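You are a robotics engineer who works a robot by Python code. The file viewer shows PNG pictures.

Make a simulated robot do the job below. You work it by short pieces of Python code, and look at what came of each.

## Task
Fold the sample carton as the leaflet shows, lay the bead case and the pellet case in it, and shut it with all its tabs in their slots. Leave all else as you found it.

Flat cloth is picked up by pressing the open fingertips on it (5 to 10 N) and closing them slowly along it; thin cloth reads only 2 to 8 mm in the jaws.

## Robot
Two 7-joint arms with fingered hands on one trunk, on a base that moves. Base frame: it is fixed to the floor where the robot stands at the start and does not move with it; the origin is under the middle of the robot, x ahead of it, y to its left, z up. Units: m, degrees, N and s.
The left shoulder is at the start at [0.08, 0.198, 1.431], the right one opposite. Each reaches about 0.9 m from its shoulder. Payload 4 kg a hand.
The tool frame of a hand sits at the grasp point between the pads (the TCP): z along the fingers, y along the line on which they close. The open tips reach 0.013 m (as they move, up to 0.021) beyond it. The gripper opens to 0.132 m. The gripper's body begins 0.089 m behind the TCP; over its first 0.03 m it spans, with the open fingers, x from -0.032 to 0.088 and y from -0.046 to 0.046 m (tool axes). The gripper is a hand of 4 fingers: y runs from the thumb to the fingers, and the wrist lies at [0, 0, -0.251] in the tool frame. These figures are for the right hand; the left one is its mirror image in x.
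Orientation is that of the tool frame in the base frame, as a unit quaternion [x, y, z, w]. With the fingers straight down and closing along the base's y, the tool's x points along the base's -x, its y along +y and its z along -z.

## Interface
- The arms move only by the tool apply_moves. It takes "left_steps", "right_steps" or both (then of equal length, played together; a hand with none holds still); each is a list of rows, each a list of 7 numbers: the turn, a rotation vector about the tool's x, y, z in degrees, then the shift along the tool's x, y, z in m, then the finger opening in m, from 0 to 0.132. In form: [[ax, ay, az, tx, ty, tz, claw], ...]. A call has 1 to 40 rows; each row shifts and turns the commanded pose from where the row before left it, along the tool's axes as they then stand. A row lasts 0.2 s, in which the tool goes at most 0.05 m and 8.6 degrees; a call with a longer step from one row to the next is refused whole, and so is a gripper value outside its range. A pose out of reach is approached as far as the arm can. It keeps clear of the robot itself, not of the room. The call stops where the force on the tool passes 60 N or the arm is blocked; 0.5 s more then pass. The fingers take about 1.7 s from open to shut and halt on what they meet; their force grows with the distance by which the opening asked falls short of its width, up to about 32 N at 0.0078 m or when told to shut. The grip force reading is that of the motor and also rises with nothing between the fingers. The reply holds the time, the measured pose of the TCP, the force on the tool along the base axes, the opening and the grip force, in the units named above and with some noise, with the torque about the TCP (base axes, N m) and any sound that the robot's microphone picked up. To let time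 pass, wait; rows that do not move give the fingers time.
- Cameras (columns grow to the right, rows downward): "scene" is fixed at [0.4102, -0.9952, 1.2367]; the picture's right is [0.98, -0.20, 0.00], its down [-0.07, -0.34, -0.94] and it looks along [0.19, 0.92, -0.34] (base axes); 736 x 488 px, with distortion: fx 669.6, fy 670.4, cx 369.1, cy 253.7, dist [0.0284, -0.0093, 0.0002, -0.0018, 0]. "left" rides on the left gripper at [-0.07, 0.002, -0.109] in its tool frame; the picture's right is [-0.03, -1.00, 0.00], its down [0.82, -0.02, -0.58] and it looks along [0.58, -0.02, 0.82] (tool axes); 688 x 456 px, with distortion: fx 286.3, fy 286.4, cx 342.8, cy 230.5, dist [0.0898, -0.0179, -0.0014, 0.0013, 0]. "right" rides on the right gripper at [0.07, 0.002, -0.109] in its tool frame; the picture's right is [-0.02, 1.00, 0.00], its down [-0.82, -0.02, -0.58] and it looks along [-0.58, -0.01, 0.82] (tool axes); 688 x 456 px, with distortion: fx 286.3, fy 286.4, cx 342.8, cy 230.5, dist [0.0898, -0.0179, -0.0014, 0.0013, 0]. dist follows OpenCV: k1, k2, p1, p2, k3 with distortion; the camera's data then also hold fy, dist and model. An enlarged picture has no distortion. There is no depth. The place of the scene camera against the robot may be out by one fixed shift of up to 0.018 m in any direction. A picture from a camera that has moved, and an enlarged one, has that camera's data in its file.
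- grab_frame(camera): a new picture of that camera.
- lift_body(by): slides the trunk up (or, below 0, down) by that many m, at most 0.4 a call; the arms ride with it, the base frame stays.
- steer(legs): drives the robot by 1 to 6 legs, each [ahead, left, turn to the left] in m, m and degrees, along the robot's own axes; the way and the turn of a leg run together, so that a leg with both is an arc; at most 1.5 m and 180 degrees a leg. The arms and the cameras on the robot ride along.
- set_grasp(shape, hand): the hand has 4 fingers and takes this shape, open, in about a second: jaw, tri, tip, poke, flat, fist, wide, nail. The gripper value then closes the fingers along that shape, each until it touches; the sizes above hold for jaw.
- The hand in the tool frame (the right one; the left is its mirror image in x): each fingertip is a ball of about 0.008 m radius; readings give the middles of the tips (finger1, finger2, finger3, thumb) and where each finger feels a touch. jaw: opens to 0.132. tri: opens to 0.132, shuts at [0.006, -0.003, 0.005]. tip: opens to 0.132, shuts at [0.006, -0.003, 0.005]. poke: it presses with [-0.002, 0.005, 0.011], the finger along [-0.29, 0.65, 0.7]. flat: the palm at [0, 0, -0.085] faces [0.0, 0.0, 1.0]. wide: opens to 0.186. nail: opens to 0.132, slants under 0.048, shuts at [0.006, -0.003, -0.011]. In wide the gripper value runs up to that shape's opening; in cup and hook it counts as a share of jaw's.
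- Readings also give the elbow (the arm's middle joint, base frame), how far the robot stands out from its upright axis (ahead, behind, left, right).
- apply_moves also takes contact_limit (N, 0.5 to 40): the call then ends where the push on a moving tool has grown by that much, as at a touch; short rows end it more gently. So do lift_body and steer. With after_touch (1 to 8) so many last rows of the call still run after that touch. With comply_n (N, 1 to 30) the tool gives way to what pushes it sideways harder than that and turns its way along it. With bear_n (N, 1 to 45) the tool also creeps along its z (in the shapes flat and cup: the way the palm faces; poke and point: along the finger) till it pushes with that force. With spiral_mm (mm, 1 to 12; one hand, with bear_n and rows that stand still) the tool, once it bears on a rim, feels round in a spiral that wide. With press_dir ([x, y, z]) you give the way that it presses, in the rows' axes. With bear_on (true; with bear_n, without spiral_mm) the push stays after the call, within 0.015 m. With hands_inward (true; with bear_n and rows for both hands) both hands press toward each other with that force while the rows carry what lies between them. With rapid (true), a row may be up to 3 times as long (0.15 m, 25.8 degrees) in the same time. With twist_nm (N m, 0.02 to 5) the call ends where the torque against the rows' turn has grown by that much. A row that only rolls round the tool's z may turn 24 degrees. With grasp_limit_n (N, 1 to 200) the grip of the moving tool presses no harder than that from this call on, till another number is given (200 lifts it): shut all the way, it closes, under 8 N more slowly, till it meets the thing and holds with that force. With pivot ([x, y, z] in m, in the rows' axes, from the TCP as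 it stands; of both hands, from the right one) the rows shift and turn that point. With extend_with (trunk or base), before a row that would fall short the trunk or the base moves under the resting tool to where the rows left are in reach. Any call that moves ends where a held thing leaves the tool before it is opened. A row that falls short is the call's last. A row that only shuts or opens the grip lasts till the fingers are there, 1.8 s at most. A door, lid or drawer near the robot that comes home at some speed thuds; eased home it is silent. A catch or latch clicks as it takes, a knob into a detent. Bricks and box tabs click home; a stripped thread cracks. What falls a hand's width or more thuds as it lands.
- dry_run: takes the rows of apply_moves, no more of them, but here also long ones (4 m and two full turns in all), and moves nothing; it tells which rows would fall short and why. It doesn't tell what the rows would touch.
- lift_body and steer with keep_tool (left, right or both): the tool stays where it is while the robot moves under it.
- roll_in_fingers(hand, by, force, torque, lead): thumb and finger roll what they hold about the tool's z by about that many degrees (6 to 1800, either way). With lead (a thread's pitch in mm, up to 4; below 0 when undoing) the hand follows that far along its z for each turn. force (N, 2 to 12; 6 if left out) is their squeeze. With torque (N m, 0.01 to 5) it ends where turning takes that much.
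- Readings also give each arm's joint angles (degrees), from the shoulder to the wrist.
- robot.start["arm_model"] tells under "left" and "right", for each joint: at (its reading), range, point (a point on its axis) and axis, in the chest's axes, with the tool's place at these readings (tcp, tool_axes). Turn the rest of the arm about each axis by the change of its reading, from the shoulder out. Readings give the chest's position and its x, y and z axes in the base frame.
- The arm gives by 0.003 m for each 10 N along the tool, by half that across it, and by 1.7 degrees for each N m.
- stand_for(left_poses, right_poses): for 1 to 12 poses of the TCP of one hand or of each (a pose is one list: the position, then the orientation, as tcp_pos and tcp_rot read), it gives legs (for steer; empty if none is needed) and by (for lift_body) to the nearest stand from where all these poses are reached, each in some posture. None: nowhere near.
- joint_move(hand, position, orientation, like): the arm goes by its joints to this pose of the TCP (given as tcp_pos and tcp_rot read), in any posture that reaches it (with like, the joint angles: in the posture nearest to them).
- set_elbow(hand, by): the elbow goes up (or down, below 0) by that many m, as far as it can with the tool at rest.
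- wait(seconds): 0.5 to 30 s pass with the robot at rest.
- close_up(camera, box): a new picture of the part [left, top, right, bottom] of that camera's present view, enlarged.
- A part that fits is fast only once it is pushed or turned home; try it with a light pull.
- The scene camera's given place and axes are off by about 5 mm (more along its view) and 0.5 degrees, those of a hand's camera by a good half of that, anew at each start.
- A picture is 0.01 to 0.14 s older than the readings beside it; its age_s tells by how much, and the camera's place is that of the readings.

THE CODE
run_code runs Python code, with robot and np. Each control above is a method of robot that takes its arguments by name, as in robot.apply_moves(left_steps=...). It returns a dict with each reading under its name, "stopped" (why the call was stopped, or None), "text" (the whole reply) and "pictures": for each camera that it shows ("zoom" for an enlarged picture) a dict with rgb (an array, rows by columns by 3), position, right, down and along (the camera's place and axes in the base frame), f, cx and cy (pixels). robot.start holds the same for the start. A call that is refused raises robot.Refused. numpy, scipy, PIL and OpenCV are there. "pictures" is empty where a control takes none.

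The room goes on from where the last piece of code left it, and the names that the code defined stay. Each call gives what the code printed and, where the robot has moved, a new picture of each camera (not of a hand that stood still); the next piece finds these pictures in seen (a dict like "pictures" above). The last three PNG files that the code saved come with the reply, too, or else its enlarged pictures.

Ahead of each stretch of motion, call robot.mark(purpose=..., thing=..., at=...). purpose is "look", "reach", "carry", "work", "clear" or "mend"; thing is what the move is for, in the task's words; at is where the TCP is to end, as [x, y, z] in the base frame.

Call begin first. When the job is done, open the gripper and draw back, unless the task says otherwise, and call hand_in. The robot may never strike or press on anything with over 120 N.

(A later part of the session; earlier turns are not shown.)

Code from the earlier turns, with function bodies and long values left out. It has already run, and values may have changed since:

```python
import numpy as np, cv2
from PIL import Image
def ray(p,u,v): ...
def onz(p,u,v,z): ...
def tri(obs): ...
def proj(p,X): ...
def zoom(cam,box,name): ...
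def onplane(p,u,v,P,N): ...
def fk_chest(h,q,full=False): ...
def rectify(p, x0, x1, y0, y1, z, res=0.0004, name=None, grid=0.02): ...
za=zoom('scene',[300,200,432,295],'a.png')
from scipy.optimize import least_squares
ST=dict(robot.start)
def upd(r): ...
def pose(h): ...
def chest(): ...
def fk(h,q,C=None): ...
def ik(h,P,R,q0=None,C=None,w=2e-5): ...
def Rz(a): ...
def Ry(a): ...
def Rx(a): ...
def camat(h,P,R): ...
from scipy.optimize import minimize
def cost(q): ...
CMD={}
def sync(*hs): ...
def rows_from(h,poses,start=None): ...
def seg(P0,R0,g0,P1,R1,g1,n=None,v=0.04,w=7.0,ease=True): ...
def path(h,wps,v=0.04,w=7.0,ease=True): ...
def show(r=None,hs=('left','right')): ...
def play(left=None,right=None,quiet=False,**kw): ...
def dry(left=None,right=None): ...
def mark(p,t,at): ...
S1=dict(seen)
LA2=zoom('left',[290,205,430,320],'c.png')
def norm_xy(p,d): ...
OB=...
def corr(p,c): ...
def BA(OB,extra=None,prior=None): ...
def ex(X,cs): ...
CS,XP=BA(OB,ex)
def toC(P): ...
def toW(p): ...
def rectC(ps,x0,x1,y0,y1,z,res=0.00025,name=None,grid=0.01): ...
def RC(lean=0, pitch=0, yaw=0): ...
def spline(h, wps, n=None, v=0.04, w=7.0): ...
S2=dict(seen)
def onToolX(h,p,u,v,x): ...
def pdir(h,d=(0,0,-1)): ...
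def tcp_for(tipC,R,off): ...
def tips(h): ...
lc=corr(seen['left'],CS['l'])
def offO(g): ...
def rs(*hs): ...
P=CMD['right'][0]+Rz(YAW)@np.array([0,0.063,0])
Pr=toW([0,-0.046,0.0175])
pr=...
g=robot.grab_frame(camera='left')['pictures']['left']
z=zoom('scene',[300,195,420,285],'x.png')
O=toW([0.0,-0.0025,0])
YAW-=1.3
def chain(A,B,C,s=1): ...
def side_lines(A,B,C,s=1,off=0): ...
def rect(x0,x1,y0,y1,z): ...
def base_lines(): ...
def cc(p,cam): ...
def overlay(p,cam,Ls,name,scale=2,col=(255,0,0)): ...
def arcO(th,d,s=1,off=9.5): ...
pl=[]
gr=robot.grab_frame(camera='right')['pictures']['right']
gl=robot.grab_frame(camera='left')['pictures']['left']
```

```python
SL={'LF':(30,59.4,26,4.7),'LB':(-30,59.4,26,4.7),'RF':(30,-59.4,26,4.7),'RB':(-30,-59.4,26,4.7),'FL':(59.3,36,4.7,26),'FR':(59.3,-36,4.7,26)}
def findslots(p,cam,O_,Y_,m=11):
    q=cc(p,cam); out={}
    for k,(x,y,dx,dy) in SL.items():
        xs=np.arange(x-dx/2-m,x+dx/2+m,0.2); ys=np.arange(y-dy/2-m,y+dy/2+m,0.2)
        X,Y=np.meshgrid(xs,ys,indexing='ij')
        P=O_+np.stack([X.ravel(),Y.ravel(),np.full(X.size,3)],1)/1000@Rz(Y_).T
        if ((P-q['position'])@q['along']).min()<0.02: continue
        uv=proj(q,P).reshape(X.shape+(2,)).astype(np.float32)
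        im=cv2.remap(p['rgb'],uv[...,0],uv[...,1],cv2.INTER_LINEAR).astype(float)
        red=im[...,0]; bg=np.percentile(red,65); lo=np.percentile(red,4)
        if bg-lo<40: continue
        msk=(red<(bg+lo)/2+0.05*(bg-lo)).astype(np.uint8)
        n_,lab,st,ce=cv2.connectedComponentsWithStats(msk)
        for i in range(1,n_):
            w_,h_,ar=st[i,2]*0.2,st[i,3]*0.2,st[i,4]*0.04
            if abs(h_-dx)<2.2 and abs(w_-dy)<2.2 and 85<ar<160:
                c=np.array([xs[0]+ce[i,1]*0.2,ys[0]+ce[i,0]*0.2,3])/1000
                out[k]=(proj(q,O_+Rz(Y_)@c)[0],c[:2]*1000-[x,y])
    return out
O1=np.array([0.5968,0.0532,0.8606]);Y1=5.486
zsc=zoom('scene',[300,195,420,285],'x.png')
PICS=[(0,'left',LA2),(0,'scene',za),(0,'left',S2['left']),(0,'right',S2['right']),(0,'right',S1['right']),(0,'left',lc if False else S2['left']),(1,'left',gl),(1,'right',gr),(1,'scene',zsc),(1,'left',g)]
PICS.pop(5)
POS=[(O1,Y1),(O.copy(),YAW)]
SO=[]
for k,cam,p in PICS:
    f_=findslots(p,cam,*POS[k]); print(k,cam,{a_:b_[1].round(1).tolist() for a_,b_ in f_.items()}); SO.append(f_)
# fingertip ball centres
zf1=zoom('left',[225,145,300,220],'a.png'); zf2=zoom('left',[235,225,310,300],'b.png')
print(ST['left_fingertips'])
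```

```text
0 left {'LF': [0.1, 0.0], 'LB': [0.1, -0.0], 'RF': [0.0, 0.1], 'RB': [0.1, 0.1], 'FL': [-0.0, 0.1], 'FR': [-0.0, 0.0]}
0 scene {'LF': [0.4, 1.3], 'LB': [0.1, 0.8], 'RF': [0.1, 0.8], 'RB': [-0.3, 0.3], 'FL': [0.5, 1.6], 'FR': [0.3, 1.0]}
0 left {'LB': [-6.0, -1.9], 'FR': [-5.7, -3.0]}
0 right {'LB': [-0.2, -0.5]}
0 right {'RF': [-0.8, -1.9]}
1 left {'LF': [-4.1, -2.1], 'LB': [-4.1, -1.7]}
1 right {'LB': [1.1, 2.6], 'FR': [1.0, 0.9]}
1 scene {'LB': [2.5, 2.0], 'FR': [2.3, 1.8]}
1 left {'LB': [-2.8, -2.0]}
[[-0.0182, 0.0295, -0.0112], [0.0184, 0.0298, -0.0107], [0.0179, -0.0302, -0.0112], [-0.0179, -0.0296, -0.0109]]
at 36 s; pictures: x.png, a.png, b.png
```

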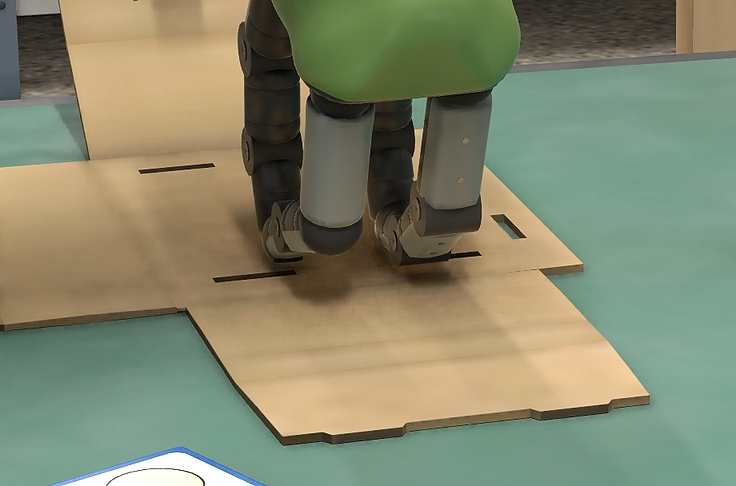

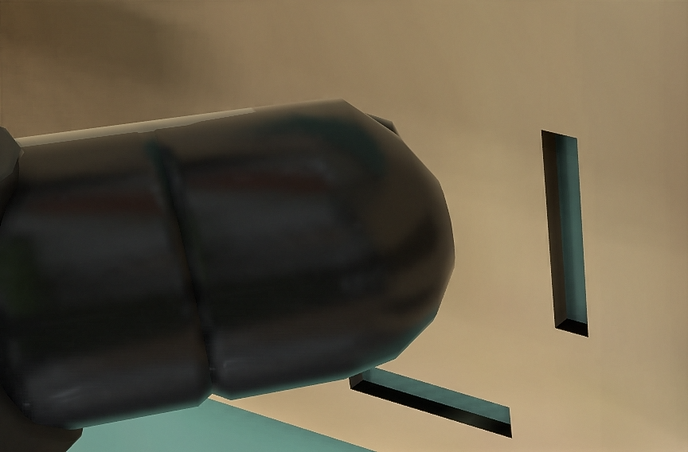

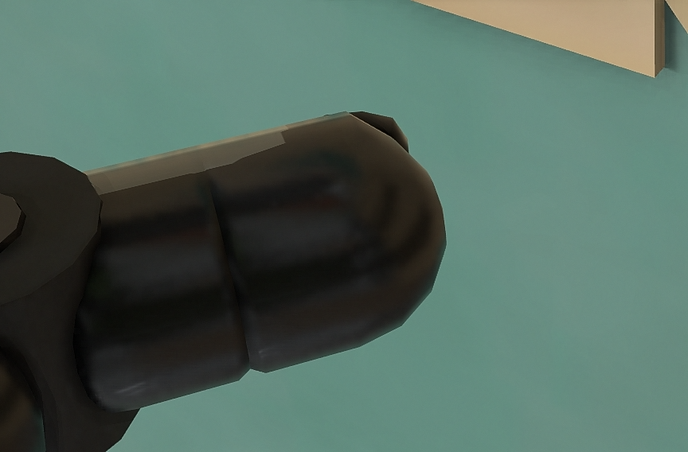

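```python
Pl,Rl_=pose('left'); FT=[('l',zf1,Pl+Rl_@np.array([-0.018,0.0297,-0.011]),(318,240)),('l',zf2,Pl+Rl_@np.array([0.018,0.0297,-0.011]),(330,232))]
keys=[k for k in OB if k[0] in 'bp' or k.startswith('far') or k.startswith('end') or k.startswith('lip')]
def pid(p): return tuple(np.round(p['position'],3))
ids=sorted({pid(p) for k,cam,p in PICS if cam!='scene'}|{pid(o[1]) for k in keys for o in OB[k] if o[0]!='s'})
def calib():
    sig=np.r_[[0.012]*3,[0.009]*3,[0.003]*3,[0.005]*3,[0.003]*3,[0.005]*3]
    n1=18+7; n2=n1+6*len(ids)
    def f(x):
        cs={'s':x[:6],'l':x[6:12],'r':x[12:18]}; zt=x[24]; pp=x[n1:n2].reshape(-1,6); X=x[n2:].reshape(-1,3)
        out=[x[:18]/sig,[(zt-0.8603)/0.0008],(pp/np.r_[[0.0006]*3,[0.0015]*3]).ravel()]
        def C(c,p): return corr(p,cs[c]+(pp[ids.index(pid(p))] if c!='s' else 0))
        for (k,cam,p),so in zip(PICS,SO):
            if not so: continue
            o=np.r_[x[18+3*k:20+3*k],zt]; yw=np.degrees(x[20+3*k])
            P=o+np.array([[SL[n_][0],SL[n_][1],3] for n_ in so])/1000@Rz(yw).T
            out.append(((proj(C(cam[0],p),P)-np.array([v[0] for v in so.values()]))/p['f']/(0.0005 if cam=='scene' else 0.0012)).ravel())
        for k,Xk in zip(keys,X):
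            for c,p,u,v in OB[k]: out.append((proj(C(c,p),Xk)[0]-[u,v])/p['f']/0.0012)
        for c,p,P,uv in FT: out.append((proj(corr(p,cs[c]),P)[0]-uv)/p['f']/0.005)
        return np.concatenate(out)
    x0=np.r_[CS['s'],CS['l'],CS['r'],O1[:2],np.radians(Y1),O[:2],np.radians(YAW),0.8606,np.zeros(6*len(ids)),np.array([XP[k] for k in keys]).ravel()]
    s_=least_squares(f,x0,loss='soft_l1',x_scale=0.003,max_nfev=30); x=s_.x
    print('rms',np.sqrt(np.mean(s_.fun**2)),'max',np.abs(s_.fun).max()); print(x[:18].reshape(3,6)); print(x[18:25],np.degrees(x[[20,23]]))
    return x,dict(zip(keys,x[n2:].reshape(-1,3)))
xc,XP2=calib()
for k,v in XP2.items(): print(k,v)
```

```text
rms 0.45012321318366505 max 2.7209502737179445
[[-0.0006  0.0127 -0.0076  0.0098 -0.0043  0.0143]
 [ 0.002   0.0011  0.0082  0.0002 -0.0029  0.0011]
 [-0.0003 -0.0007 -0.001  -0.0035  0.0005  0.0038]]
[0.5936 0.0524 0.0916 0.5901 0.111  0.0658 0.8598] [5.2504 3.7674]
lipL [0.6569 0.1373 0.8626]
lipR [ 0.6711 -0.0197  0.8628]
farLB [0.5226 0.2416 0.8622]
farLF [0.6282 0.2513 0.8627]
farRF [ 0.6643 -0.137   0.863 ]
farRB [ 0.5587 -0.1469  0.8629]
b1 [ 0.5228 -0.2221  0.873 ]
b2 [ 0.5645 -0.2     0.8726]
b3 [ 0.4778 -0.1361  0.8732]
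b4 [ 0.5187 -0.115   0.8735]
pc [ 0.5311 -0.3655  0.874 ]
p1 [ 0.5035 -0.4406  0.8733]
p2 [ 0.5505 -0.4433  0.8731]
p3 [ 0.5092 -0.344   0.8735]
p4 [ 0.5554 -0.3468  0.8727]
p1b [ 0.5031 -0.4404  0.8613]
b1b [ 0.5231 -0.2219  0.8609]
endL [0.3078 0.1026 0.8626]
endR [ 0.3217 -0.0502  0.8627]
at 36 s; pictures: none, as the robot has not moved
```

```python
CS={'s':xc[:6],'l':xc[6:12],'r':xc[12:18]}; ZT=0.860; O=np.array([xc[21],xc[22],ZT]); YAW=np.degrees(xc[23])
def plane_img(ps,cam,org,e1,e2,a0,a1,b0,b1,res=0.2):
    # picture on a plane in carton mm; columns along e1 from a0 to a1, rows along e2 from b1 down to b0
    aa=np.arange(a0,a1,res*np.sign(a1-a0)); bb=np.arange(b1,b0,-res); B_,A_=np.meshgrid(bb,aa,indexing='ij')
    P=toW((np.array(org)+A_.reshape(-1,1)*np.array(e1)+B_.reshape(-1,1)*np.array(e2))/1000)
    acc=np.zeros(A_.shape+(3,));wt=np.zeros(A_.shape)
    for p in ps:
        q=cc(p,cam); uv=proj(q,P).reshape(A_.shape+(2,)).astype(np.float32); U,V=uv[...,0],uv[...,1]
        m=np.clip(np.minimum(np.minimum(U,p['rgb'].shape[1]-1-U),np.minimum(V,p['rgb'].shape[0]-1-V)),0,30)*p['f']**3*(((P-q['position'])@q['along']).reshape(A_.shape)>0)
        acc+=cv2.remap(p['rgb'],U,V,cv2.INTER_CUBIC)*m[...,None];wt+=m
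    im=(acc/np.maximum(wt,1e-6)[...,None]).astype(np.uint8).copy()
    px=lambda a_,b_:(int(round(abs(a_-a0)/res)),int(round((b1-b_)/res)))
    for a_ in range(int(np.ceil(min(a0,a1)/10))*10,int(max(a0,a1))+1,10):
        cv2.putText(im,str(a_),(px(a_,0)[0]-10,12),0,0.4,(255,255,0))
        for b_ in range(int(np.ceil(b0/10))*10,int(b1)+1,10): cv2.circle(im,px(a_,b_),1,(255,0,0),-1)
    for b_ in range(int(np.ceil(b0/10))*10,int(b1)+1,10): cv2.putText(im,str(b_),(2,px(0,b_)[1]+4),0,0.4,(255,255,0))
    return im,px
def autozoom(cam,ptsC,m=8):
    g=robot.grab_frame(camera=cam)['pictures'][cam]; q=cc(g,cam); P=toW(np.array(ptsC)/1000)
    P=P[(P-q['position'])@q['along']>0.02]
    if len(P)==0: return [g]
    uv=proj(q,P); H,W=g['rgb'].shape[:2]
    b=[max(0,int(uv[:,0].min()-m)),max(0,int(uv[:,1].min()-m)),min(W,int(uv[:,0].max()+m)),min(H,int(uv[:,1].max()+m))]
    if b[2]-b[0]<20 or b[3]-b[1]<20: return [g]
    try: return [g,robot.close_up(camera=cam,box=b)['pictures']['zoom']]
    except Exception as e: print(e); return [g]
def profile(cam,x,y0,y1,z0,z1,name,ang=None,s=1,res=0.2):
    ps=autozoom(cam,[(x,y,z) for y in(y0,y1) for z in(z0,z1)])
    im,px=plane_img(ps,cam,(x,0,0),(0,1,0),(0,0,1),y0,y1,z0,z1,res)
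    if ang is not None:
        c=chain(*ang,s)
        for p_ in c[:4]: cv2.circle(im,px(*p_),3,(0,255,255),1)
        cv2.polylines(im,[np.array([px(*p_) for p_ in c])],False,(0,255,255),1,cv2.LINE_AA)
    Image.fromarray(im).save(name)
profile('left',56,190,40,-10,110,'a.png',(45,0,0))
profile('right',56,190,40,-10,110,'b.png',(45,0,0))
print(tips('left'))
```

```text
[[-17.281  100.0895  88.6063]
 [ 19.3234 100.0181  88.4804]
 [ 18.3459 154.6132  63.6025]
 [-17.4437 153.5402  63.3875]]
at 36 s; pictures: a.png, b.png
```

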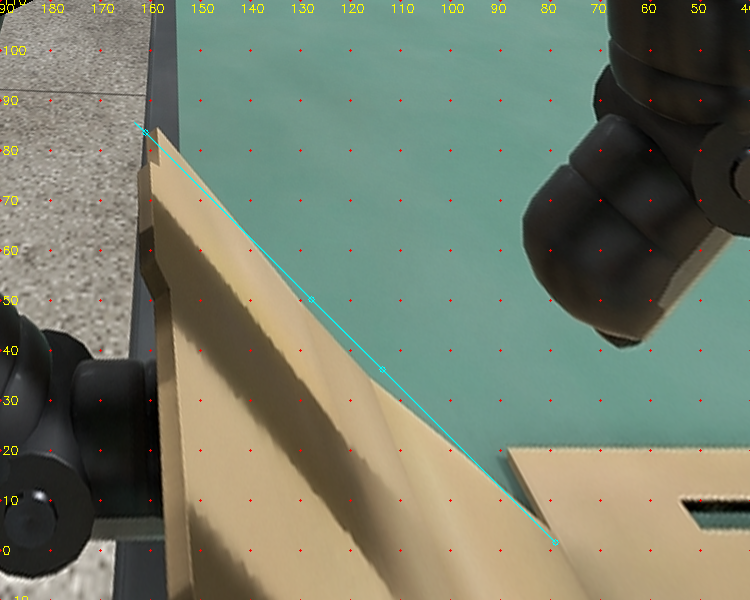

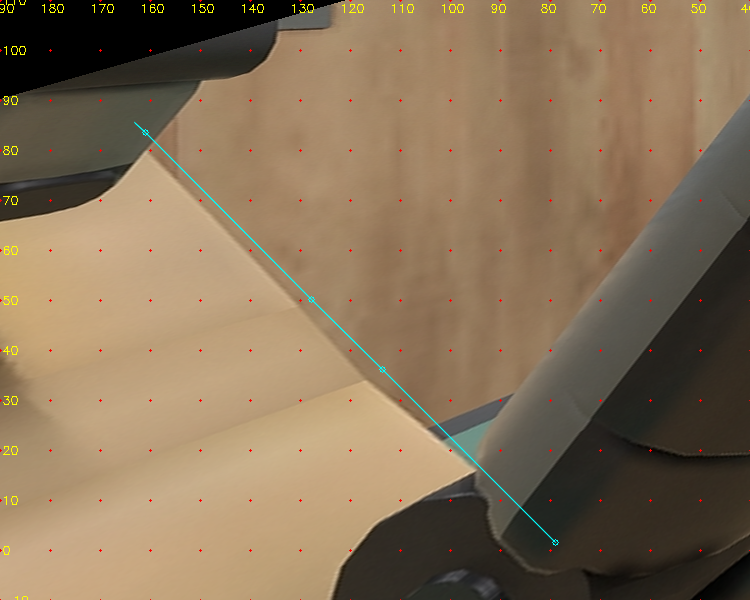

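```python
rs('left')
pl=[]
for th in np.linspace(45,102,13)[1:]:
    f_=(th-45)/57; R=RC(25-12*f_,0,180); pl.append((tcp_for(arcO(th,98),R,offO(0.044)),R,0.044))
mark('work','sample carton (fold left side wall up)',pl[-1][0])
r=play(left=pl+[pl[-1]]*3); show(None,['right']); print(tips('left'))
profile('left',56,140,0,-10,130,'a.png',(94,8,4))
profile('right',56,140,0,-10,130,'b.png',(94,8,4))
z=zoom('scene',[275,140,405,260],'c.png')
```

```text
t 39.5 stopped: None
left [0.588  0.1477 0.9583] err [0.2 0.8 2.7] [-0.1  0.1  0.3] F [1.1, 0.1, 0.7] T [0.06, -0.04, -0.01] w 0.0433 gf 0.1 q [0.9, -2.4, 21.7, 95.2, 75.0, -148.8, -20.3]
  > left_mean force: [0.31, 0.76, 0.18]
  > left_touch: [-, -, -, [-0.02, -0.0252, -0.0029]]
  > right_mean force: [-1.0, -1.02, 9.13]
  > right_still pressing with: 9
  > left joints allow a turn about the tool's z of: [150.0, -210.0]
right [0.595  0.0661 0.8773] err [-0.5 -1.  -0.8] [ 0.2 -0.1 -0.1] F [-0.4, -1.4, 9.0] T [0.02, 0.11, 0.02] w 0.0001 gf 31.9 q [-18.9, -4.5, 41.7, 49.9, 59.0, -96.7, -50.3]
[[-17.7751  10.4814 115.9288]
 [ 18.8254  10.2399 115.4358]
 [ 18.0366  68.7901 102.3308]
 [-17.7603  67.9774 102.2469]]
at 40 s; pictures: scene, left, a.png, b.png, c.png
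```

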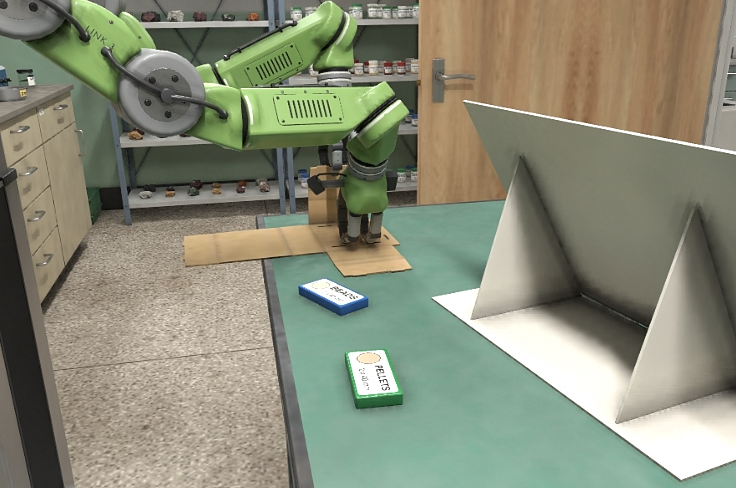

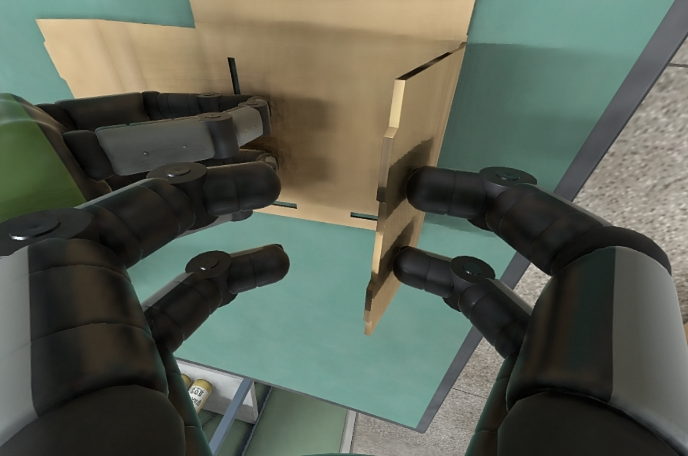

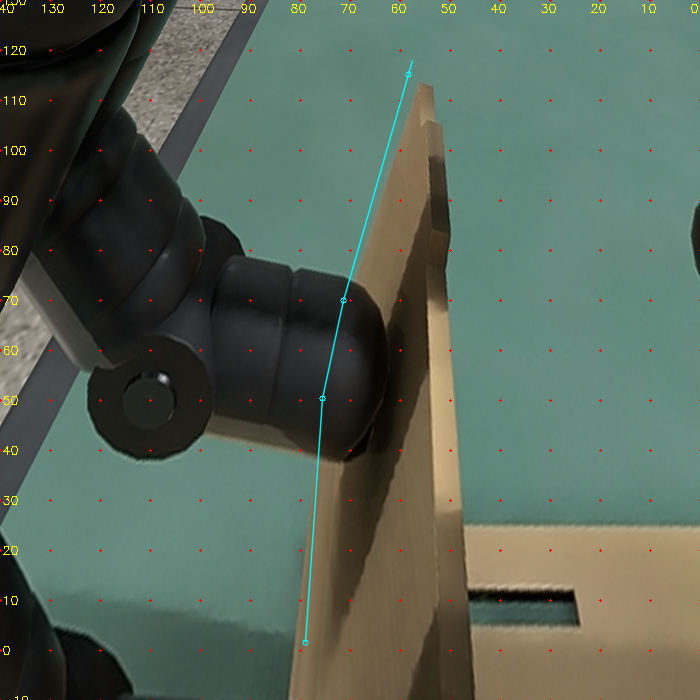

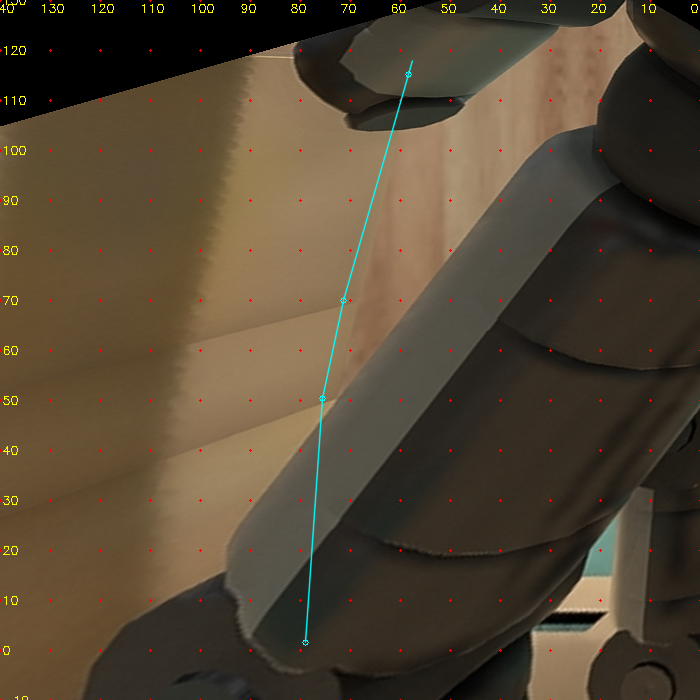

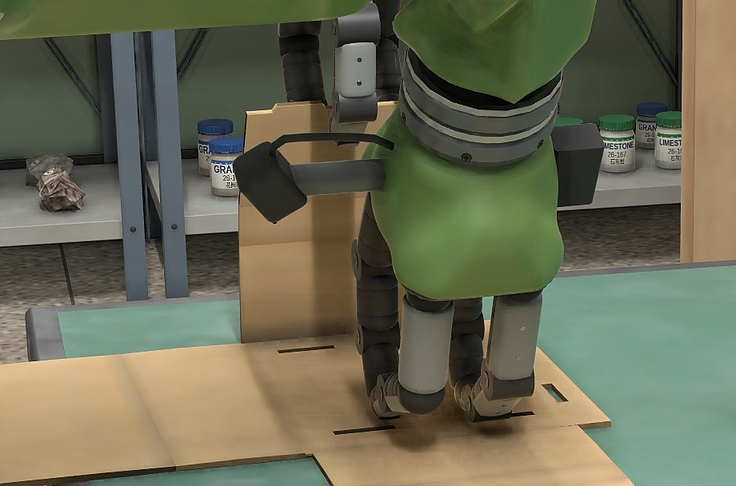

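```python
import math
LEN=(49.,20.,50.)
def hand2d(g,shape='nail'):
    # circles (y,z,r) in the tool frame, mm; +y = outer side, z up from the TCP
    t=g/2+8
    if shape=='nail': tip=np.array([t,11.]); sl=math.radians(65)
    else: tip=np.array([t,-5.]); sl=math.radians(42-42*g/132)
    d=np.array([math.sin(sl),math.cos(sl)]); dip=tip+23*d
    pip=dip+35*np.array([math.sin(math.radians(27)),math.cos(math.radians(27))]) if shape=='nail' else dip+35*np.array([math.sin(math.radians(24-35*g/132)),math.cos(math.radians(24-35*g/132))])
    na=sl-math.radians(45); nail=tip+8.5*np.array([-math.sin(na),-math.cos(na)])
    cs=[(*tip,8),(*nail,1.2),(*(tip+6*d),8),(*(tip+12*d),8),(*dip,10)]+[(*(dip+(pip-dip)*f),9.5) for f in(0.33,0.66)]+[(*pip,12)]
    cs=np.array(cs); m=cs.copy(); m[:,0]*=-1
    return np.vstack([cs,m])
def hand_world(y,z,lean,g,shape='nail'):
    c=hand2d(g,shape); a=math.radians(lean); o=c.copy()
    o[:,0]=y+c[:,0]*math.cos(a)+c[:,1]*math.sin(a); o[:,1]=z-c[:,0]*math.sin(a)+c[:,1]*math.cos(a); return o
class Sim:
    def __init__(s,th,thp,My=65.,el=16.,mu=0.5,kc=4.,LEN=LEN,A0=(79,1.5),slot=True):
        s.th=np.radians(th);s.tp=np.radians(thp);s.My=My;s.k=My/math.radians(el);s.mu=mu;s.kc=kc;s.L=LEN;s.A0=A0;s.c=None;s.N={};s.ft={};s.slot=slot
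    def frames(s,th):
        p=np.array(s.A0,float);a=0;F=[]
        for L_,t in zip(s.L,th):
            a+=t;e=np.array([math.cos(a),math.sin(a)]);F.append((p,e,L_));p=p+L_*e
        return F,p
    def step(s,c):
        if s.c is None: s.c=c
        F0,tip0=s.frames(s.th); cand=[]
        for j,(p,e,L_) in enumerate(F0):
            nn=np.array([-e[1],e[0]]); r=c[:,:2]-p; u=r@e; v=r@nn
            du=u-np.clip(u,0,L_); dv=v-np.clip(v,-1.5,1.5); d=np.hypot(du,dv)-c[:,2]
            for i in np.nonzero(d<4)[0]:
                ro=s.c[i,:2]-p; uo=ro@e; vo=ro@nn; q=np.array([np.clip(uo,0,L_),np.clip(vo,-1.5,1.5)])
                w=p+q[0]*e+q[1]*nn; nrm=s.c[i,:2]-w; nrm/=np.linalg.norm(nrm)+1e-9
                cand.append((j,i,q,w,np.array([-nrm[1],nrm[0]])))
        def hub(x,k,m):
            ax=abs(x); return 0.5*k*x*x if k*ax<=m else m*ax-0.5*m*m/k
        def floor(tip,e):
            if s.slot and 58.4<tip[0]<60.4: return -0.5
            return 3+1.5*abs(e[0])
        def E(th,out=None):
            F,tip=s.frames(th); en=sum(hub(th[i]-s.tp[i],s.k,s.My) for i in range(3))+15*np.sum((th-s.th)**2)
            for j,i,q,w,tg in cand:
                p,e,L_=F[j]; rx,ry=c[i,0]-p[0],c[i,1]-p[1]; u=rx*e[0]+ry*e[1]; v=-rx*e[1]+ry*e[0]
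                pen=c[i,2]-math.hypot(u-min(max(u,0),L_),v-min(max(v,-1.5),1.5))
                if pen>0: en+=0.5*s.kc*pen*pen
                wx=p[0]+q[0]*e[0]-q[1]*e[1]; wy=p[1]+q[0]*e[1]+q[1]*e[0]
                sl=(wx-w[0]-c[i,0]+s.c[i,0])*tg[0]+(wy-w[1]-c[i,1]+s.c[i,1])*tg[1]+s.ft.get((j,i),0)
                m=s.mu*s.N.get((j,i),0)
                if m>0: en+=hub(sl,s.kc,m)
                if out is not None: out[(j,i)]=(max(0,pen)*s.kc,float(np.clip(sl,-m/s.kc,m/s.kc)))
            pen=floor(tip0,F[2][1])-tip[1]
            if pen>0: en+=0.5*20*pen*pen
            sl=tip[0]-tip0[0]+s.ft.get('b',0); m=s.mu*s.N.get('b',0)
            if m>0: en+=hub(sl,20,m)
            if out is not None: out['b']=(max(0,pen)*20,float(np.clip(sl,-m/20,m/20)))
            return en
        th=s.th
        for it in range(2):
            th=minimize(lambda x:E(s.th+x*0.01),(th-s.th)*100,method='BFGS',options={'gtol':1e-3}).x*0.01+s.th
            out={};E(th,out); s.N={k:0.5*v[0]+0.5*s.N.get(k,v[0]) for k,v in out.items()}
        s.ft={k:v[1] for k,v in out.items()}; s.th=th; s.c=c
        lim=s.My/s.k; s.tp=th-np.clip(th-s.tp,-lim,lim)
        s.con={k:round(v[0],1) for k,v in out.items() if v[0]>0.05}
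def runsim(sim,wps,shape='nail',err=(0,0),ds=0.5,log=None):
    wps=np.array(wps,float); res=[]
    for a_,b_ in zip(wps[:-1],wps[1:]):
        n_=int(max(np.hypot(*(b_-a_)[:2]),abs(b_[2]-a_[2])*0.5,abs(b_[3]-a_[3])/2)/ds)+1
        for t in np.arange(1,n_+1)/n_:
            w=a_+(b_-a_)*t; sim.step(hand_world(w[0]+err[0],w[1]+err[1],w[2],w[3],shape))
        res.append((np.degrees(sim.th).round(0).tolist(),sim.frames(sim.th)[1].round(0).tolist(),dict(sim.con)))
        if log is not None: log.append((sim.th.copy(),sim.c.copy()))
    return res
def drawlog(log,name,cols=4):
    ims=[]
    for th,c in log:
        im=np.full((400,440,3),255,np.uint8); T=lambda y,z:(int((170-y)*2),int((180-z)*2))
        cv2.line(im,T(79,1.5),T(-50,1.5),(200,150,80),6)
        pts=chain(*np.degrees(th)); cv2.polylines(im,[np.array([T(*p) for p in pts])],False,(200,150,80),6)
        for y,z,r_ in c: cv2.circle(im,T(y,z),int(r_*2),(0,0,0),1,cv2.LINE_AA)
        for y,z,r_ in hand_world(-47,17,-30,-7,'jaw'): cv2.circle(im,T(y,z),int(r_*2),(0,0,255),1,cv2.LINE_AA)
        cv2.putText(im,str(np.degrees(th).round(0)),(5,20),0,0.6,(0,0,0)); ims.append(im)
    while len(ims)%cols: ims.append(np.full_like(ims[0],255))
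    Image.fromarray(np.vstack([np.hstack(ims[i:i+cols]) for i in range(0,len(ims),cols)])).save(name)
def tcpO(y,z,lean,g,side=1):
    a=math.radians(lean); t=side*(g/2+8); return (y-t*math.cos(a)-11*math.sin(a), z+t*math.sin(a)-11*math.cos(a),lean,g)
import time
t0=time.time(); log=[]
W=[tcpO(68.4,102.3,13,44),tcpO(65,115,-5,14),tcpO(62.2,124.5,-12,1),(55.5,100,-13,1),(57,85,-14,1),(58,70,-15,1),(58,58,-15,1)]
sim=Sim([95,8,4],[79,0,0])
for x in runsim(sim,W,log=log): print(x)
print(time.time()-t0,np.degrees(sim.tp)); drawlog(log,'a.png',3)
```

```text
([95.0, 8.0, 6.0], [54.0, 117.0], {(2, np.int64(0)): np.float64(0.5)})
([93.0, 9.0, 6.0], [56.0, 118.0], {(2, np.int64(0)): np.float64(0.5)})
([77.0, 34.0, 14.0], [53.0, 108.0], {(2, np.int64(0)): np.float64(2.2), (2, np.int64(8)): np.float64(2.1)})
([60.0, 67.0, 12.0], [54.0, 93.0], {(2, np.int64(0)): np.float64(1.6), (2, np.int64(1)): np.float64(2.1), (2, np.int64(8)): np.float64(2.5)})
([47.0, 90.0, 12.0], [55.0, 77.0], {(2, np.int64(1)): np.float64(2.7), (2, np.int64(8)): np.float64(2.0)})
([40.0, 105.0, 12.0], [54.0, 64.0], {(2, np.int64(1)): np.float64(2.0), (2, np.int64(8)): np.float64(1.3)})
2.745030641555786 [55.8248 89.4815  0.    ]
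at 40 s; pictures: a.png
```

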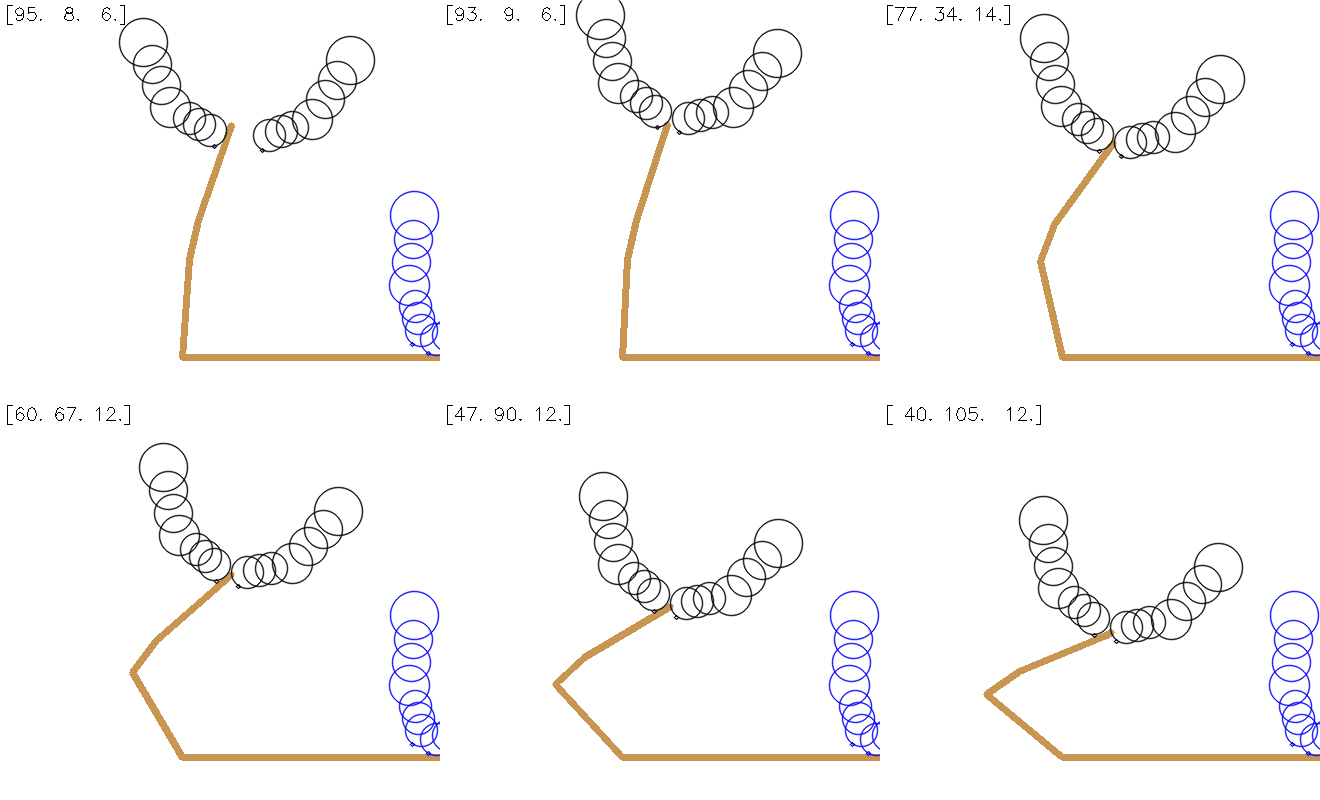

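```python
def tcp_groove(ang,lean,g=1,dz=5.5):
    tip=chain(*ang)[4]; a=math.radians(lean); d=dz-11
    return (tip[0]+d*math.sin(a),tip[1]+d*math.cos(a),lean,g)
W0=[tcpO(68.4,102.3,13,44),tcpO(65,114,-5,14),tcpO(63.5,121,-12,1)]
def test(W,errs=((0,0,50),(0,2,47),(0,-2,50),(2,1,50),(-2,-1,47)),v=False):
    for ey,ez,L3 in errs:
        sim=Sim([95,8,4],[79,0,0],LEN=(49,20,L3)); log=[]
        res=runsim(sim,W,err=(ey,ez),log=log,ds=0.7)
        print((ey,ez,L3),[x[0] for x in res[2:]],np.degrees(sim.tp).round(0))
        if v and (ey,ez)==(0,0): drawlog(log[1:],'a.png',3)
    return sim
WA=W0+[tcp_groove((72,24,22),-14),tcp_groove((52,22,45),-16),tcp_groove((48,22,70),-18),tcp_groove((55,22,98),-18)]
print(np.round(WA,1)); test(WA,v=True)
WB=W0+[tcp_groove((70,20,25),-20,dz=2),tcp_groove((50,18,50),-25,dz=2),tcp_groove((50,20,75),-25,dz=4),tcp_groove((55,22,98),-20)]
test(WB)
```

```text
[[ 36.7  98.3  13.   44. ]
 [ 51.  101.7  -5.   14. ]
 [ 57.5 108.5 -12.    1. ]
 [ 69.9 106.8 -14.    1. ]
 [ 92.   97.8 -16.    1. ]
 [ 82.   83.6 -18.    1. ]
 [ 63.5  60.3 -18.    1. ]]
(0, 0, 50) [[81.0, 15.0, 15.0], [77.0, 8.0, 9.0], [84.0, 9.0, 8.0], [103.0, 7.0, -0.0]] [87.  0.  0.]
(0, 2, 47) [[88.0, 8.0, 6.0], [77.0, 8.0, 9.0], [83.0, 9.0, 8.0], [102.0, 7.0, 1.0]] [86.  0.  0.]
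(0, -2, 50) [[84.0, 12.0, 11.0], [77.0, 8.0, 9.0], [84.0, 9.0, 7.0], [103.0, 8.0, -1.0]] [87.  0.  0.]
(2, 1, 50) [[80.0, 15.0, 14.0], [76.0, 8.0, 10.0], [82.0, 9.0, 8.0], [101.0, 7.0, 0.0]] [85.  0.  0.]
(-2, -1, 47) [[84.0, 13.0, 12.0], [79.0, 7.0, 8.0], [86.0, 9.0, 7.0], [105.0, 7.0, -1.0]] [89.  0.  0.]
(0, 0, 50) [[81.0, 12.0, 12.0], [70.0, 12.0, 15.0], [86.0, 11.0, 9.0], [103.0, 8.0, 0.0]] [87.  0.  0.]
(0, 2, 47) [[80.0, 13.0, 12.0], [70.0, 12.0, 15.0], [85.0, 12.0, 9.0], [102.0, 7.0, 1.0]] [86.  0.  0.]
(0, -2, 50) [[82.0, 11.0, 11.0], [71.0, 11.0, 14.0], [86.0, 11.0, 8.0], [103.0, 9.0, -0.0]] [87.  0.  0.]
(2, 1, 50) [[80.0, 12.0, 12.0], [68.0, 12.0, 16.0], [84.0, 11.0, 9.0], [101.0, 8.0, 1.0]] [85.  0.  0.]
(-2, -1, 47) [[83.0, 11.0, 11.0], [72.0, 11.0, 14.0], [87.0, 11.0, 8.0], [105.0, 8.0, -0.0]] [89.  0.  0.]
at 40 s; pictures: a.png
```

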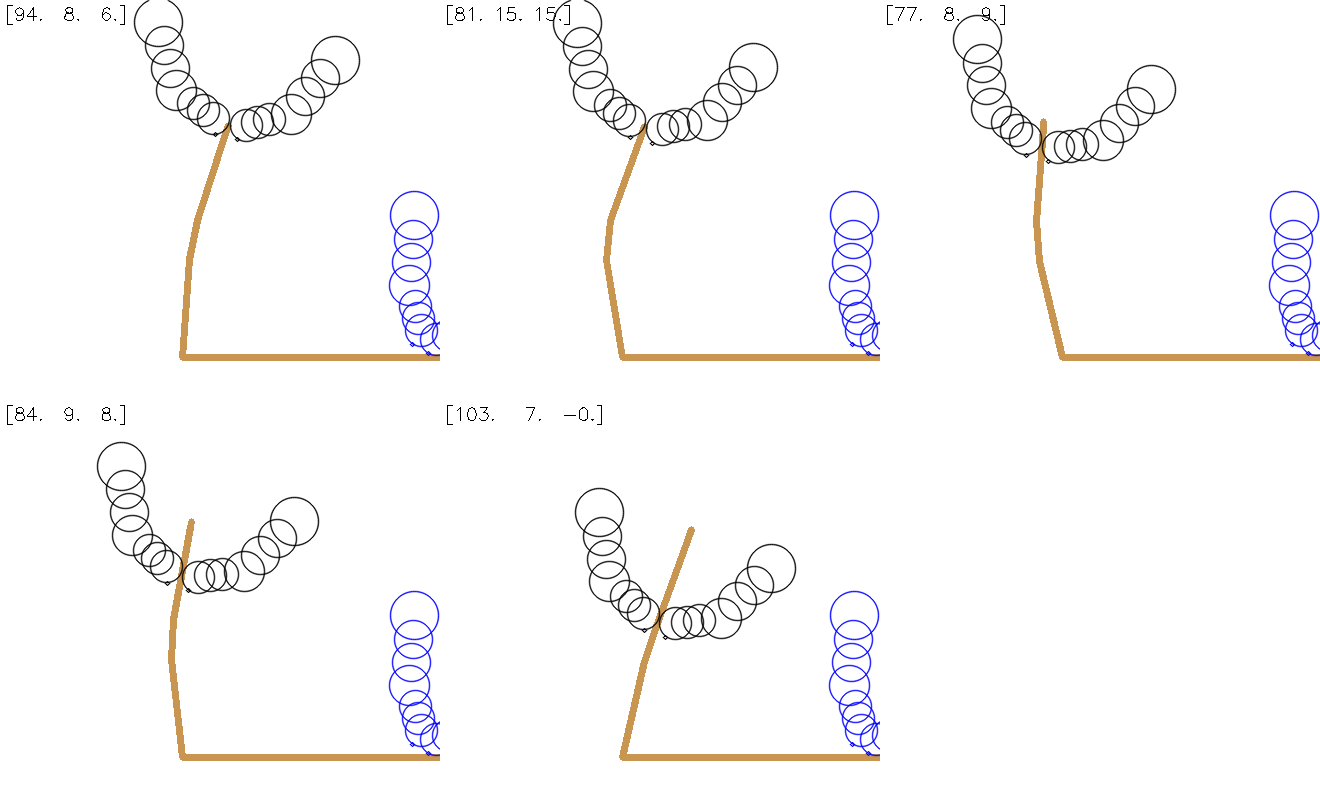

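```python
G=-2.5
W0=[tcpO(68.4,102.3,13,44),tcpO(65,115,-5,14),tcpO(62.5,122,-12,G)]
WA=W0+[tcp_groove((72,26,24),-14,G,6.5),tcp_groove((52,24,45),-16,G,6.5),tcp_groove((48,22,70),-18,G,6.5),tcp_groove((55,22,98),-18,G,6.5)]
print(np.round(WA,1)); test(WA,v=True)
W0b=[tcpO(68.4,102.3,13,44),tcpO(65,111,-8,14),tcpO(63,116,-18,G)]
WB=W0b+[tcp_groove((70,20,28),-30,G,dz=0),tcp_groove((52,20,48),-32,G,dz=2),tcp_groove((52,20,75),-27,G,dz=5),tcp_groove((55,22,98),-20,G,6.5)]
print(np.round(WB,1)); test(WB)
```

```text
[[ 36.7  98.3  13.   44. ]
 [ 51.  102.7  -5.   14. ]
 [ 58.2 109.8 -12.   -2.5]
 [ 66.  105.9 -14.   -2.5]
 [ 89.5  98.1 -16.   -2.5]
 [ 81.7  84.6 -18.   -2.5]
 [ 63.2  61.2 -18.   -2.5]]
(0, 0, 50) [[76.0, 26.0, 16.0], [54.0, 28.0, 36.0], [49.0, 26.0, 64.0], [55.0, 27.0, 96.0]] [65. 17. 80.]
(0, 2, 47) [[83.0, 15.0, 14.0], [55.0, 41.0, 15.0], [43.0, 69.0, 14.0], [40.0, 100.0, 12.0]] [55. 84.  0.]
(0, -2, 50) [[82.0, 18.0, 14.0], [54.0, 43.0, 14.0], [42.0, 73.0, 10.0], [34.0, 105.0, 13.0]] [50. 89.  0.]
(2, 1, 50) [[75.0, 25.0, 16.0], [53.0, 28.0, 36.0], [48.0, 25.0, 63.0], [54.0, 26.0, 96.0]] [64. 16. 80.]
(-2, -1, 47) [[78.0, 25.0, 15.0], [52.0, 48.0, 15.0], [42.0, 73.0, 14.0], [40.0, 103.0, 12.0]] [55. 87.  0.]
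[[ 36.7  98.3  13.   44. ]
 [ 51.7  98.   -8.   14. ]
 [ 60.  103.5 -18.   -2.5]
 [ 77.8 102.2 -30.   -2.5]
 [ 95.1  94.8 -32.   -2.5]
 [ 76.1  81.  -27.   -2.5]
 [ 63.3  61.3 -20.   -2.5]]
(0, 0, 50) [[80.0, 13.0, 16.0], [63.0, 8.0, 43.0], [64.0, 10.0, 70.0], [62.0, 8.0, 105.0]] [78.  0. 89.]
(0, 2, 47) [[79.0, 14.0, 16.0], [63.0, 8.0, 43.0], [63.0, 8.0, 71.0], [63.0, 8.0, 105.0]] [77.  0. 89.]
(0, -2, 50) [[80.0, 13.0, 16.0], [63.0, 8.0, 44.0], [64.0, 10.0, 71.0], [56.0, 47.0, 65.0]] [72. 31. 69.]
(2, 1, 50) [[79.0, 12.0, 16.0], [63.0, 8.0, 42.0], [62.0, 9.0, 69.0], [59.0, 7.0, 108.0]] [75.  0. 92.]
(-2, -1, 47) [[81.0, 13.0, 16.0], [64.0, 8.0, 45.0], [65.0, 10.0, 70.0], [65.0, 8.0, 109.0]] [79.  0. 93.]
at 40 s; pictures: a.png
```

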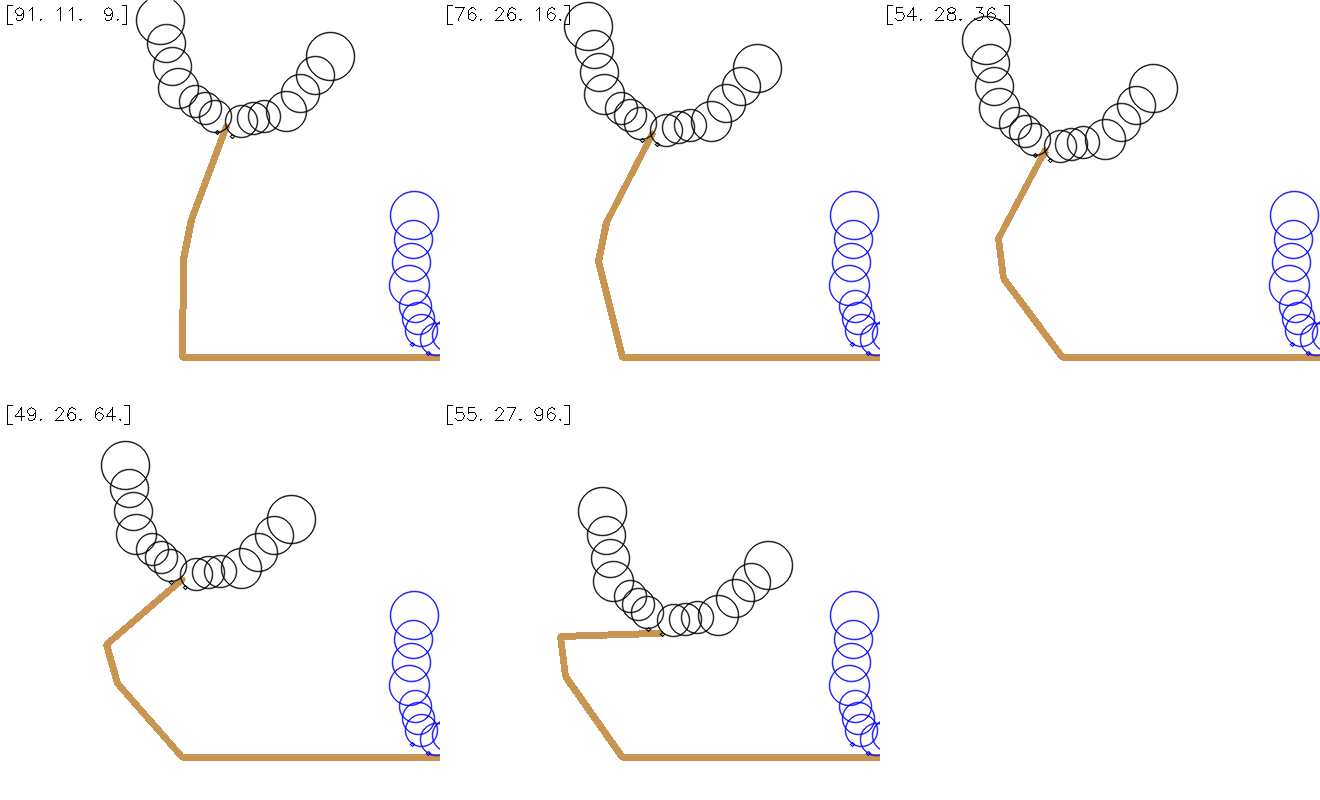

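```python
def P2(w,s=1,x=0.0,h='left'):
    y,z,lean,g=w
    return (toW([x,s*y/1000,z/1000]),RC(s*lean,0,180 if h=='left' else 0),max(0.0,g/1000))
def lin(h,ws,ns,s=1,x=0.0):
    return path(h,[(*P2(w,s,x,h),n_) for w,n_ in zip(ws,ns)],ease=False)
rs('left')
dry(left=lin('left',WB[1:],[3,2,3,3,3,3]))
pl=lin('left',[WB[1],(*WB[2][:3],5)],[4,3])
mark('work','sample carton (pinch the left flap end)',pl[-1][0])
r=play(left=pl)
print(tips('left'))
```

```text
every row is in reach
left fingertips at the last pose, as now bent (base frame): [[0.571, 0.14, 0.92], [0.607, 0.143, 0.92], [0.603, 0.199, 0.941], [0.567, 0.196, 0.941]]
t 41.4 stopped: None
left [0.5871 0.1701 0.9629] err [ 0.9 -0.8 -0.6] [-0.2 -0.4  0.3] F [-1.7, -0.8, 2.1] T [0.0, -0.03, -0.02] w 0.0081 gf 16.1 q [-15.5, -0.2, 24.0, 89.1, 52.3, -160.9, -7.2]
  > left_touch: [[-0.0172, 0.0015, -0.0105], [0.02, 0.0007, -0.0101], [0.0176, -0.0021, -0.0094], [-0.0188, -0.0021, -0.0136]]
  > right_still pressing with: 9
  > left joints allow a turn about the tool's z of: [160.0, -200.0]
[[-17.2672  47.4403 114.4898]
 [ 18.4228  47.8586 115.7544]
 [ 18.112   61.7867 119.4694]
 [-16.8799  61.6889 118.2059]]
at 41 s; pictures: scene, left
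```

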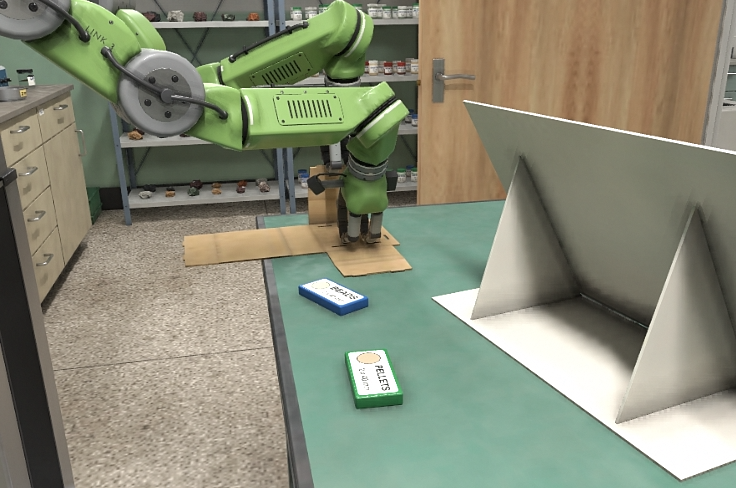

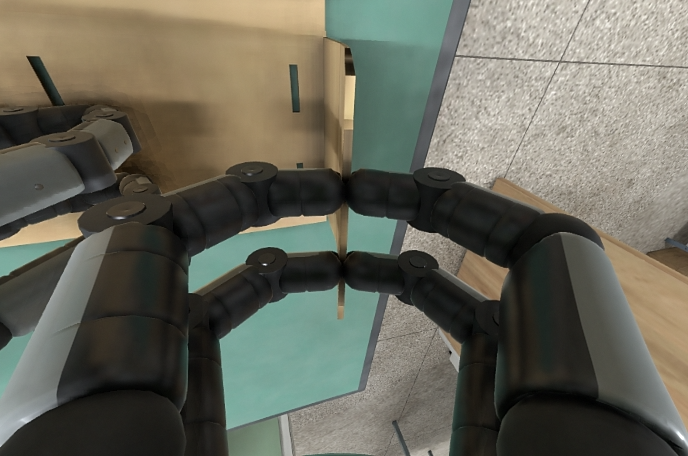

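```python
print(ST['left_fingertips'])
profile('left',56,140,0,-10,130,'a.png',(90,12,10))
profile('right',56,140,0,-10,130,'b.png',(90,12,10))
z=zoom('left',[280,20,410,330],'c.png')
```

```text
[[-0.0181, 0.0075, -0.0147], [0.0176, 0.007, -0.0156], [0.0174, -0.0074, -0.0149], [-0.0176, -0.0072, -0.0139]]
at 42 s; pictures: a.png, b.png, c.png
```

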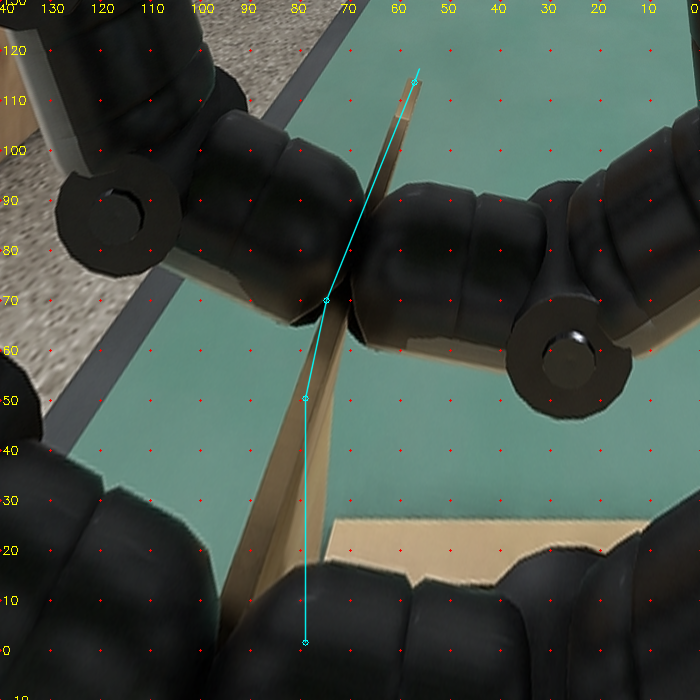

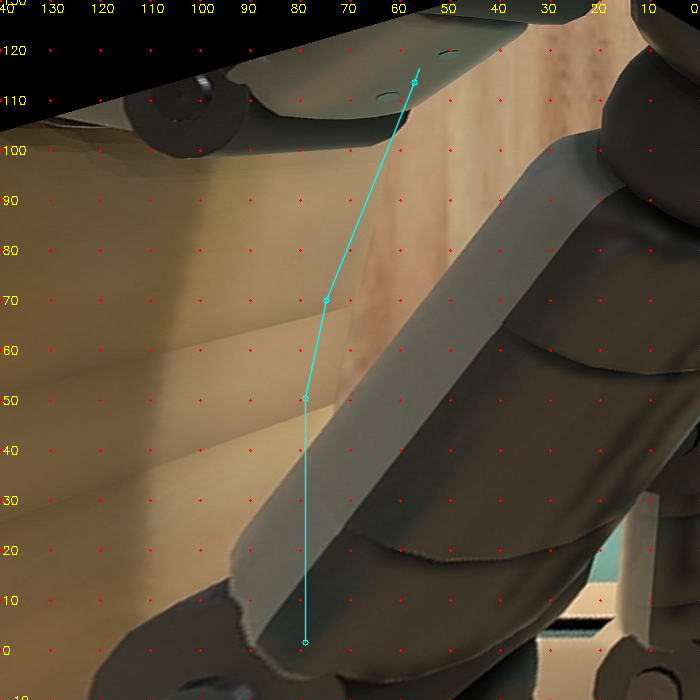

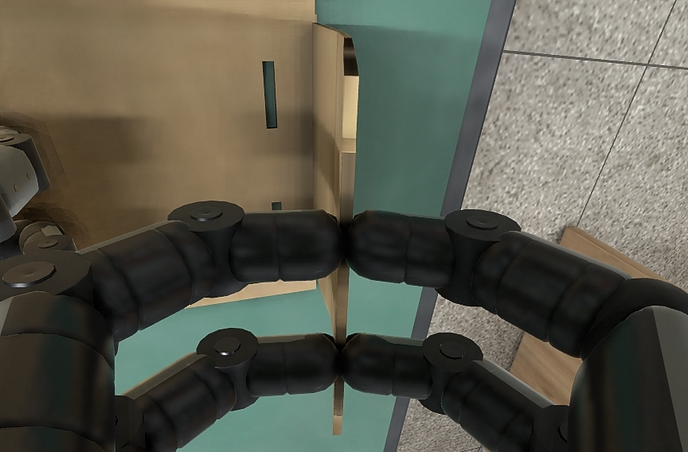

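```python
def tcp_gr(ang,lean,g=5,dz=0):
    tip=chain(*ang)[4]; a=math.radians(lean); d=dz-15
    return (tip[0]+d*math.sin(a),tip[1]+d*math.cos(a),lean,g)
W2=[tcp_gr((72,18,28),-30),tcp_gr((56,16,50),-33,dz=1)]
print(np.round(W2,1))
rs('left'); pl=lin('left',W2,[5,5]); dry(left=pl)
mark('work','sample carton (curl the left flap)',pl[-1][0])
r=play(left=pl); print(tips('left'))
profile('left',56,140,0,-10,130,'a.png',(60,10,48))
profile('right',56,140,0,-10,130,'b.png',(60,10,48))
```

```text
[[ 78.2  99.3 -30.    5. ]
 [ 93.7  91.8 -33.    5. ]]
every row is in reach
left fingertips at the last pose, as now bent (base frame): [[0.566, 0.189, 0.959], [0.602, 0.192, 0.959], [0.601, 0.205, 0.968], [0.565, 0.202, 0.967]]
t 44.0 stopped: None
left [0.5831 0.204  0.9512] err [-0.9 -0.5 -0.6] [-0.1 -0.2  0.5] F [0.5, -0.1, 1.8] T [-0.03, 0.0, 0.03] w 0.0056 gf 1.7 q [-18.8, 3.0, 17.2, 85.7, 32.2, -154.8, -13.4]
  > left_touch: [[-0.0169, 0.0041, -0.0043], [0.0195, 0.0042, -0.0042], [0.0177, -0.0057, -0.0143], [-0.0182, -0.0054, -0.0134]]
  > right_still pressing with: 9
  > left joints allow a turn about the tool's z of: [160.0, -190.0]
[[-18.9026  78.122   94.7872]
 [ 17.9927  78.5273  95.6782]
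 [ 16.5082  96.2791 106.6931]
 [-19.3922  96.3316 106.2152]]
at 44 s; pictures: scene, left, a.png, b.png
```

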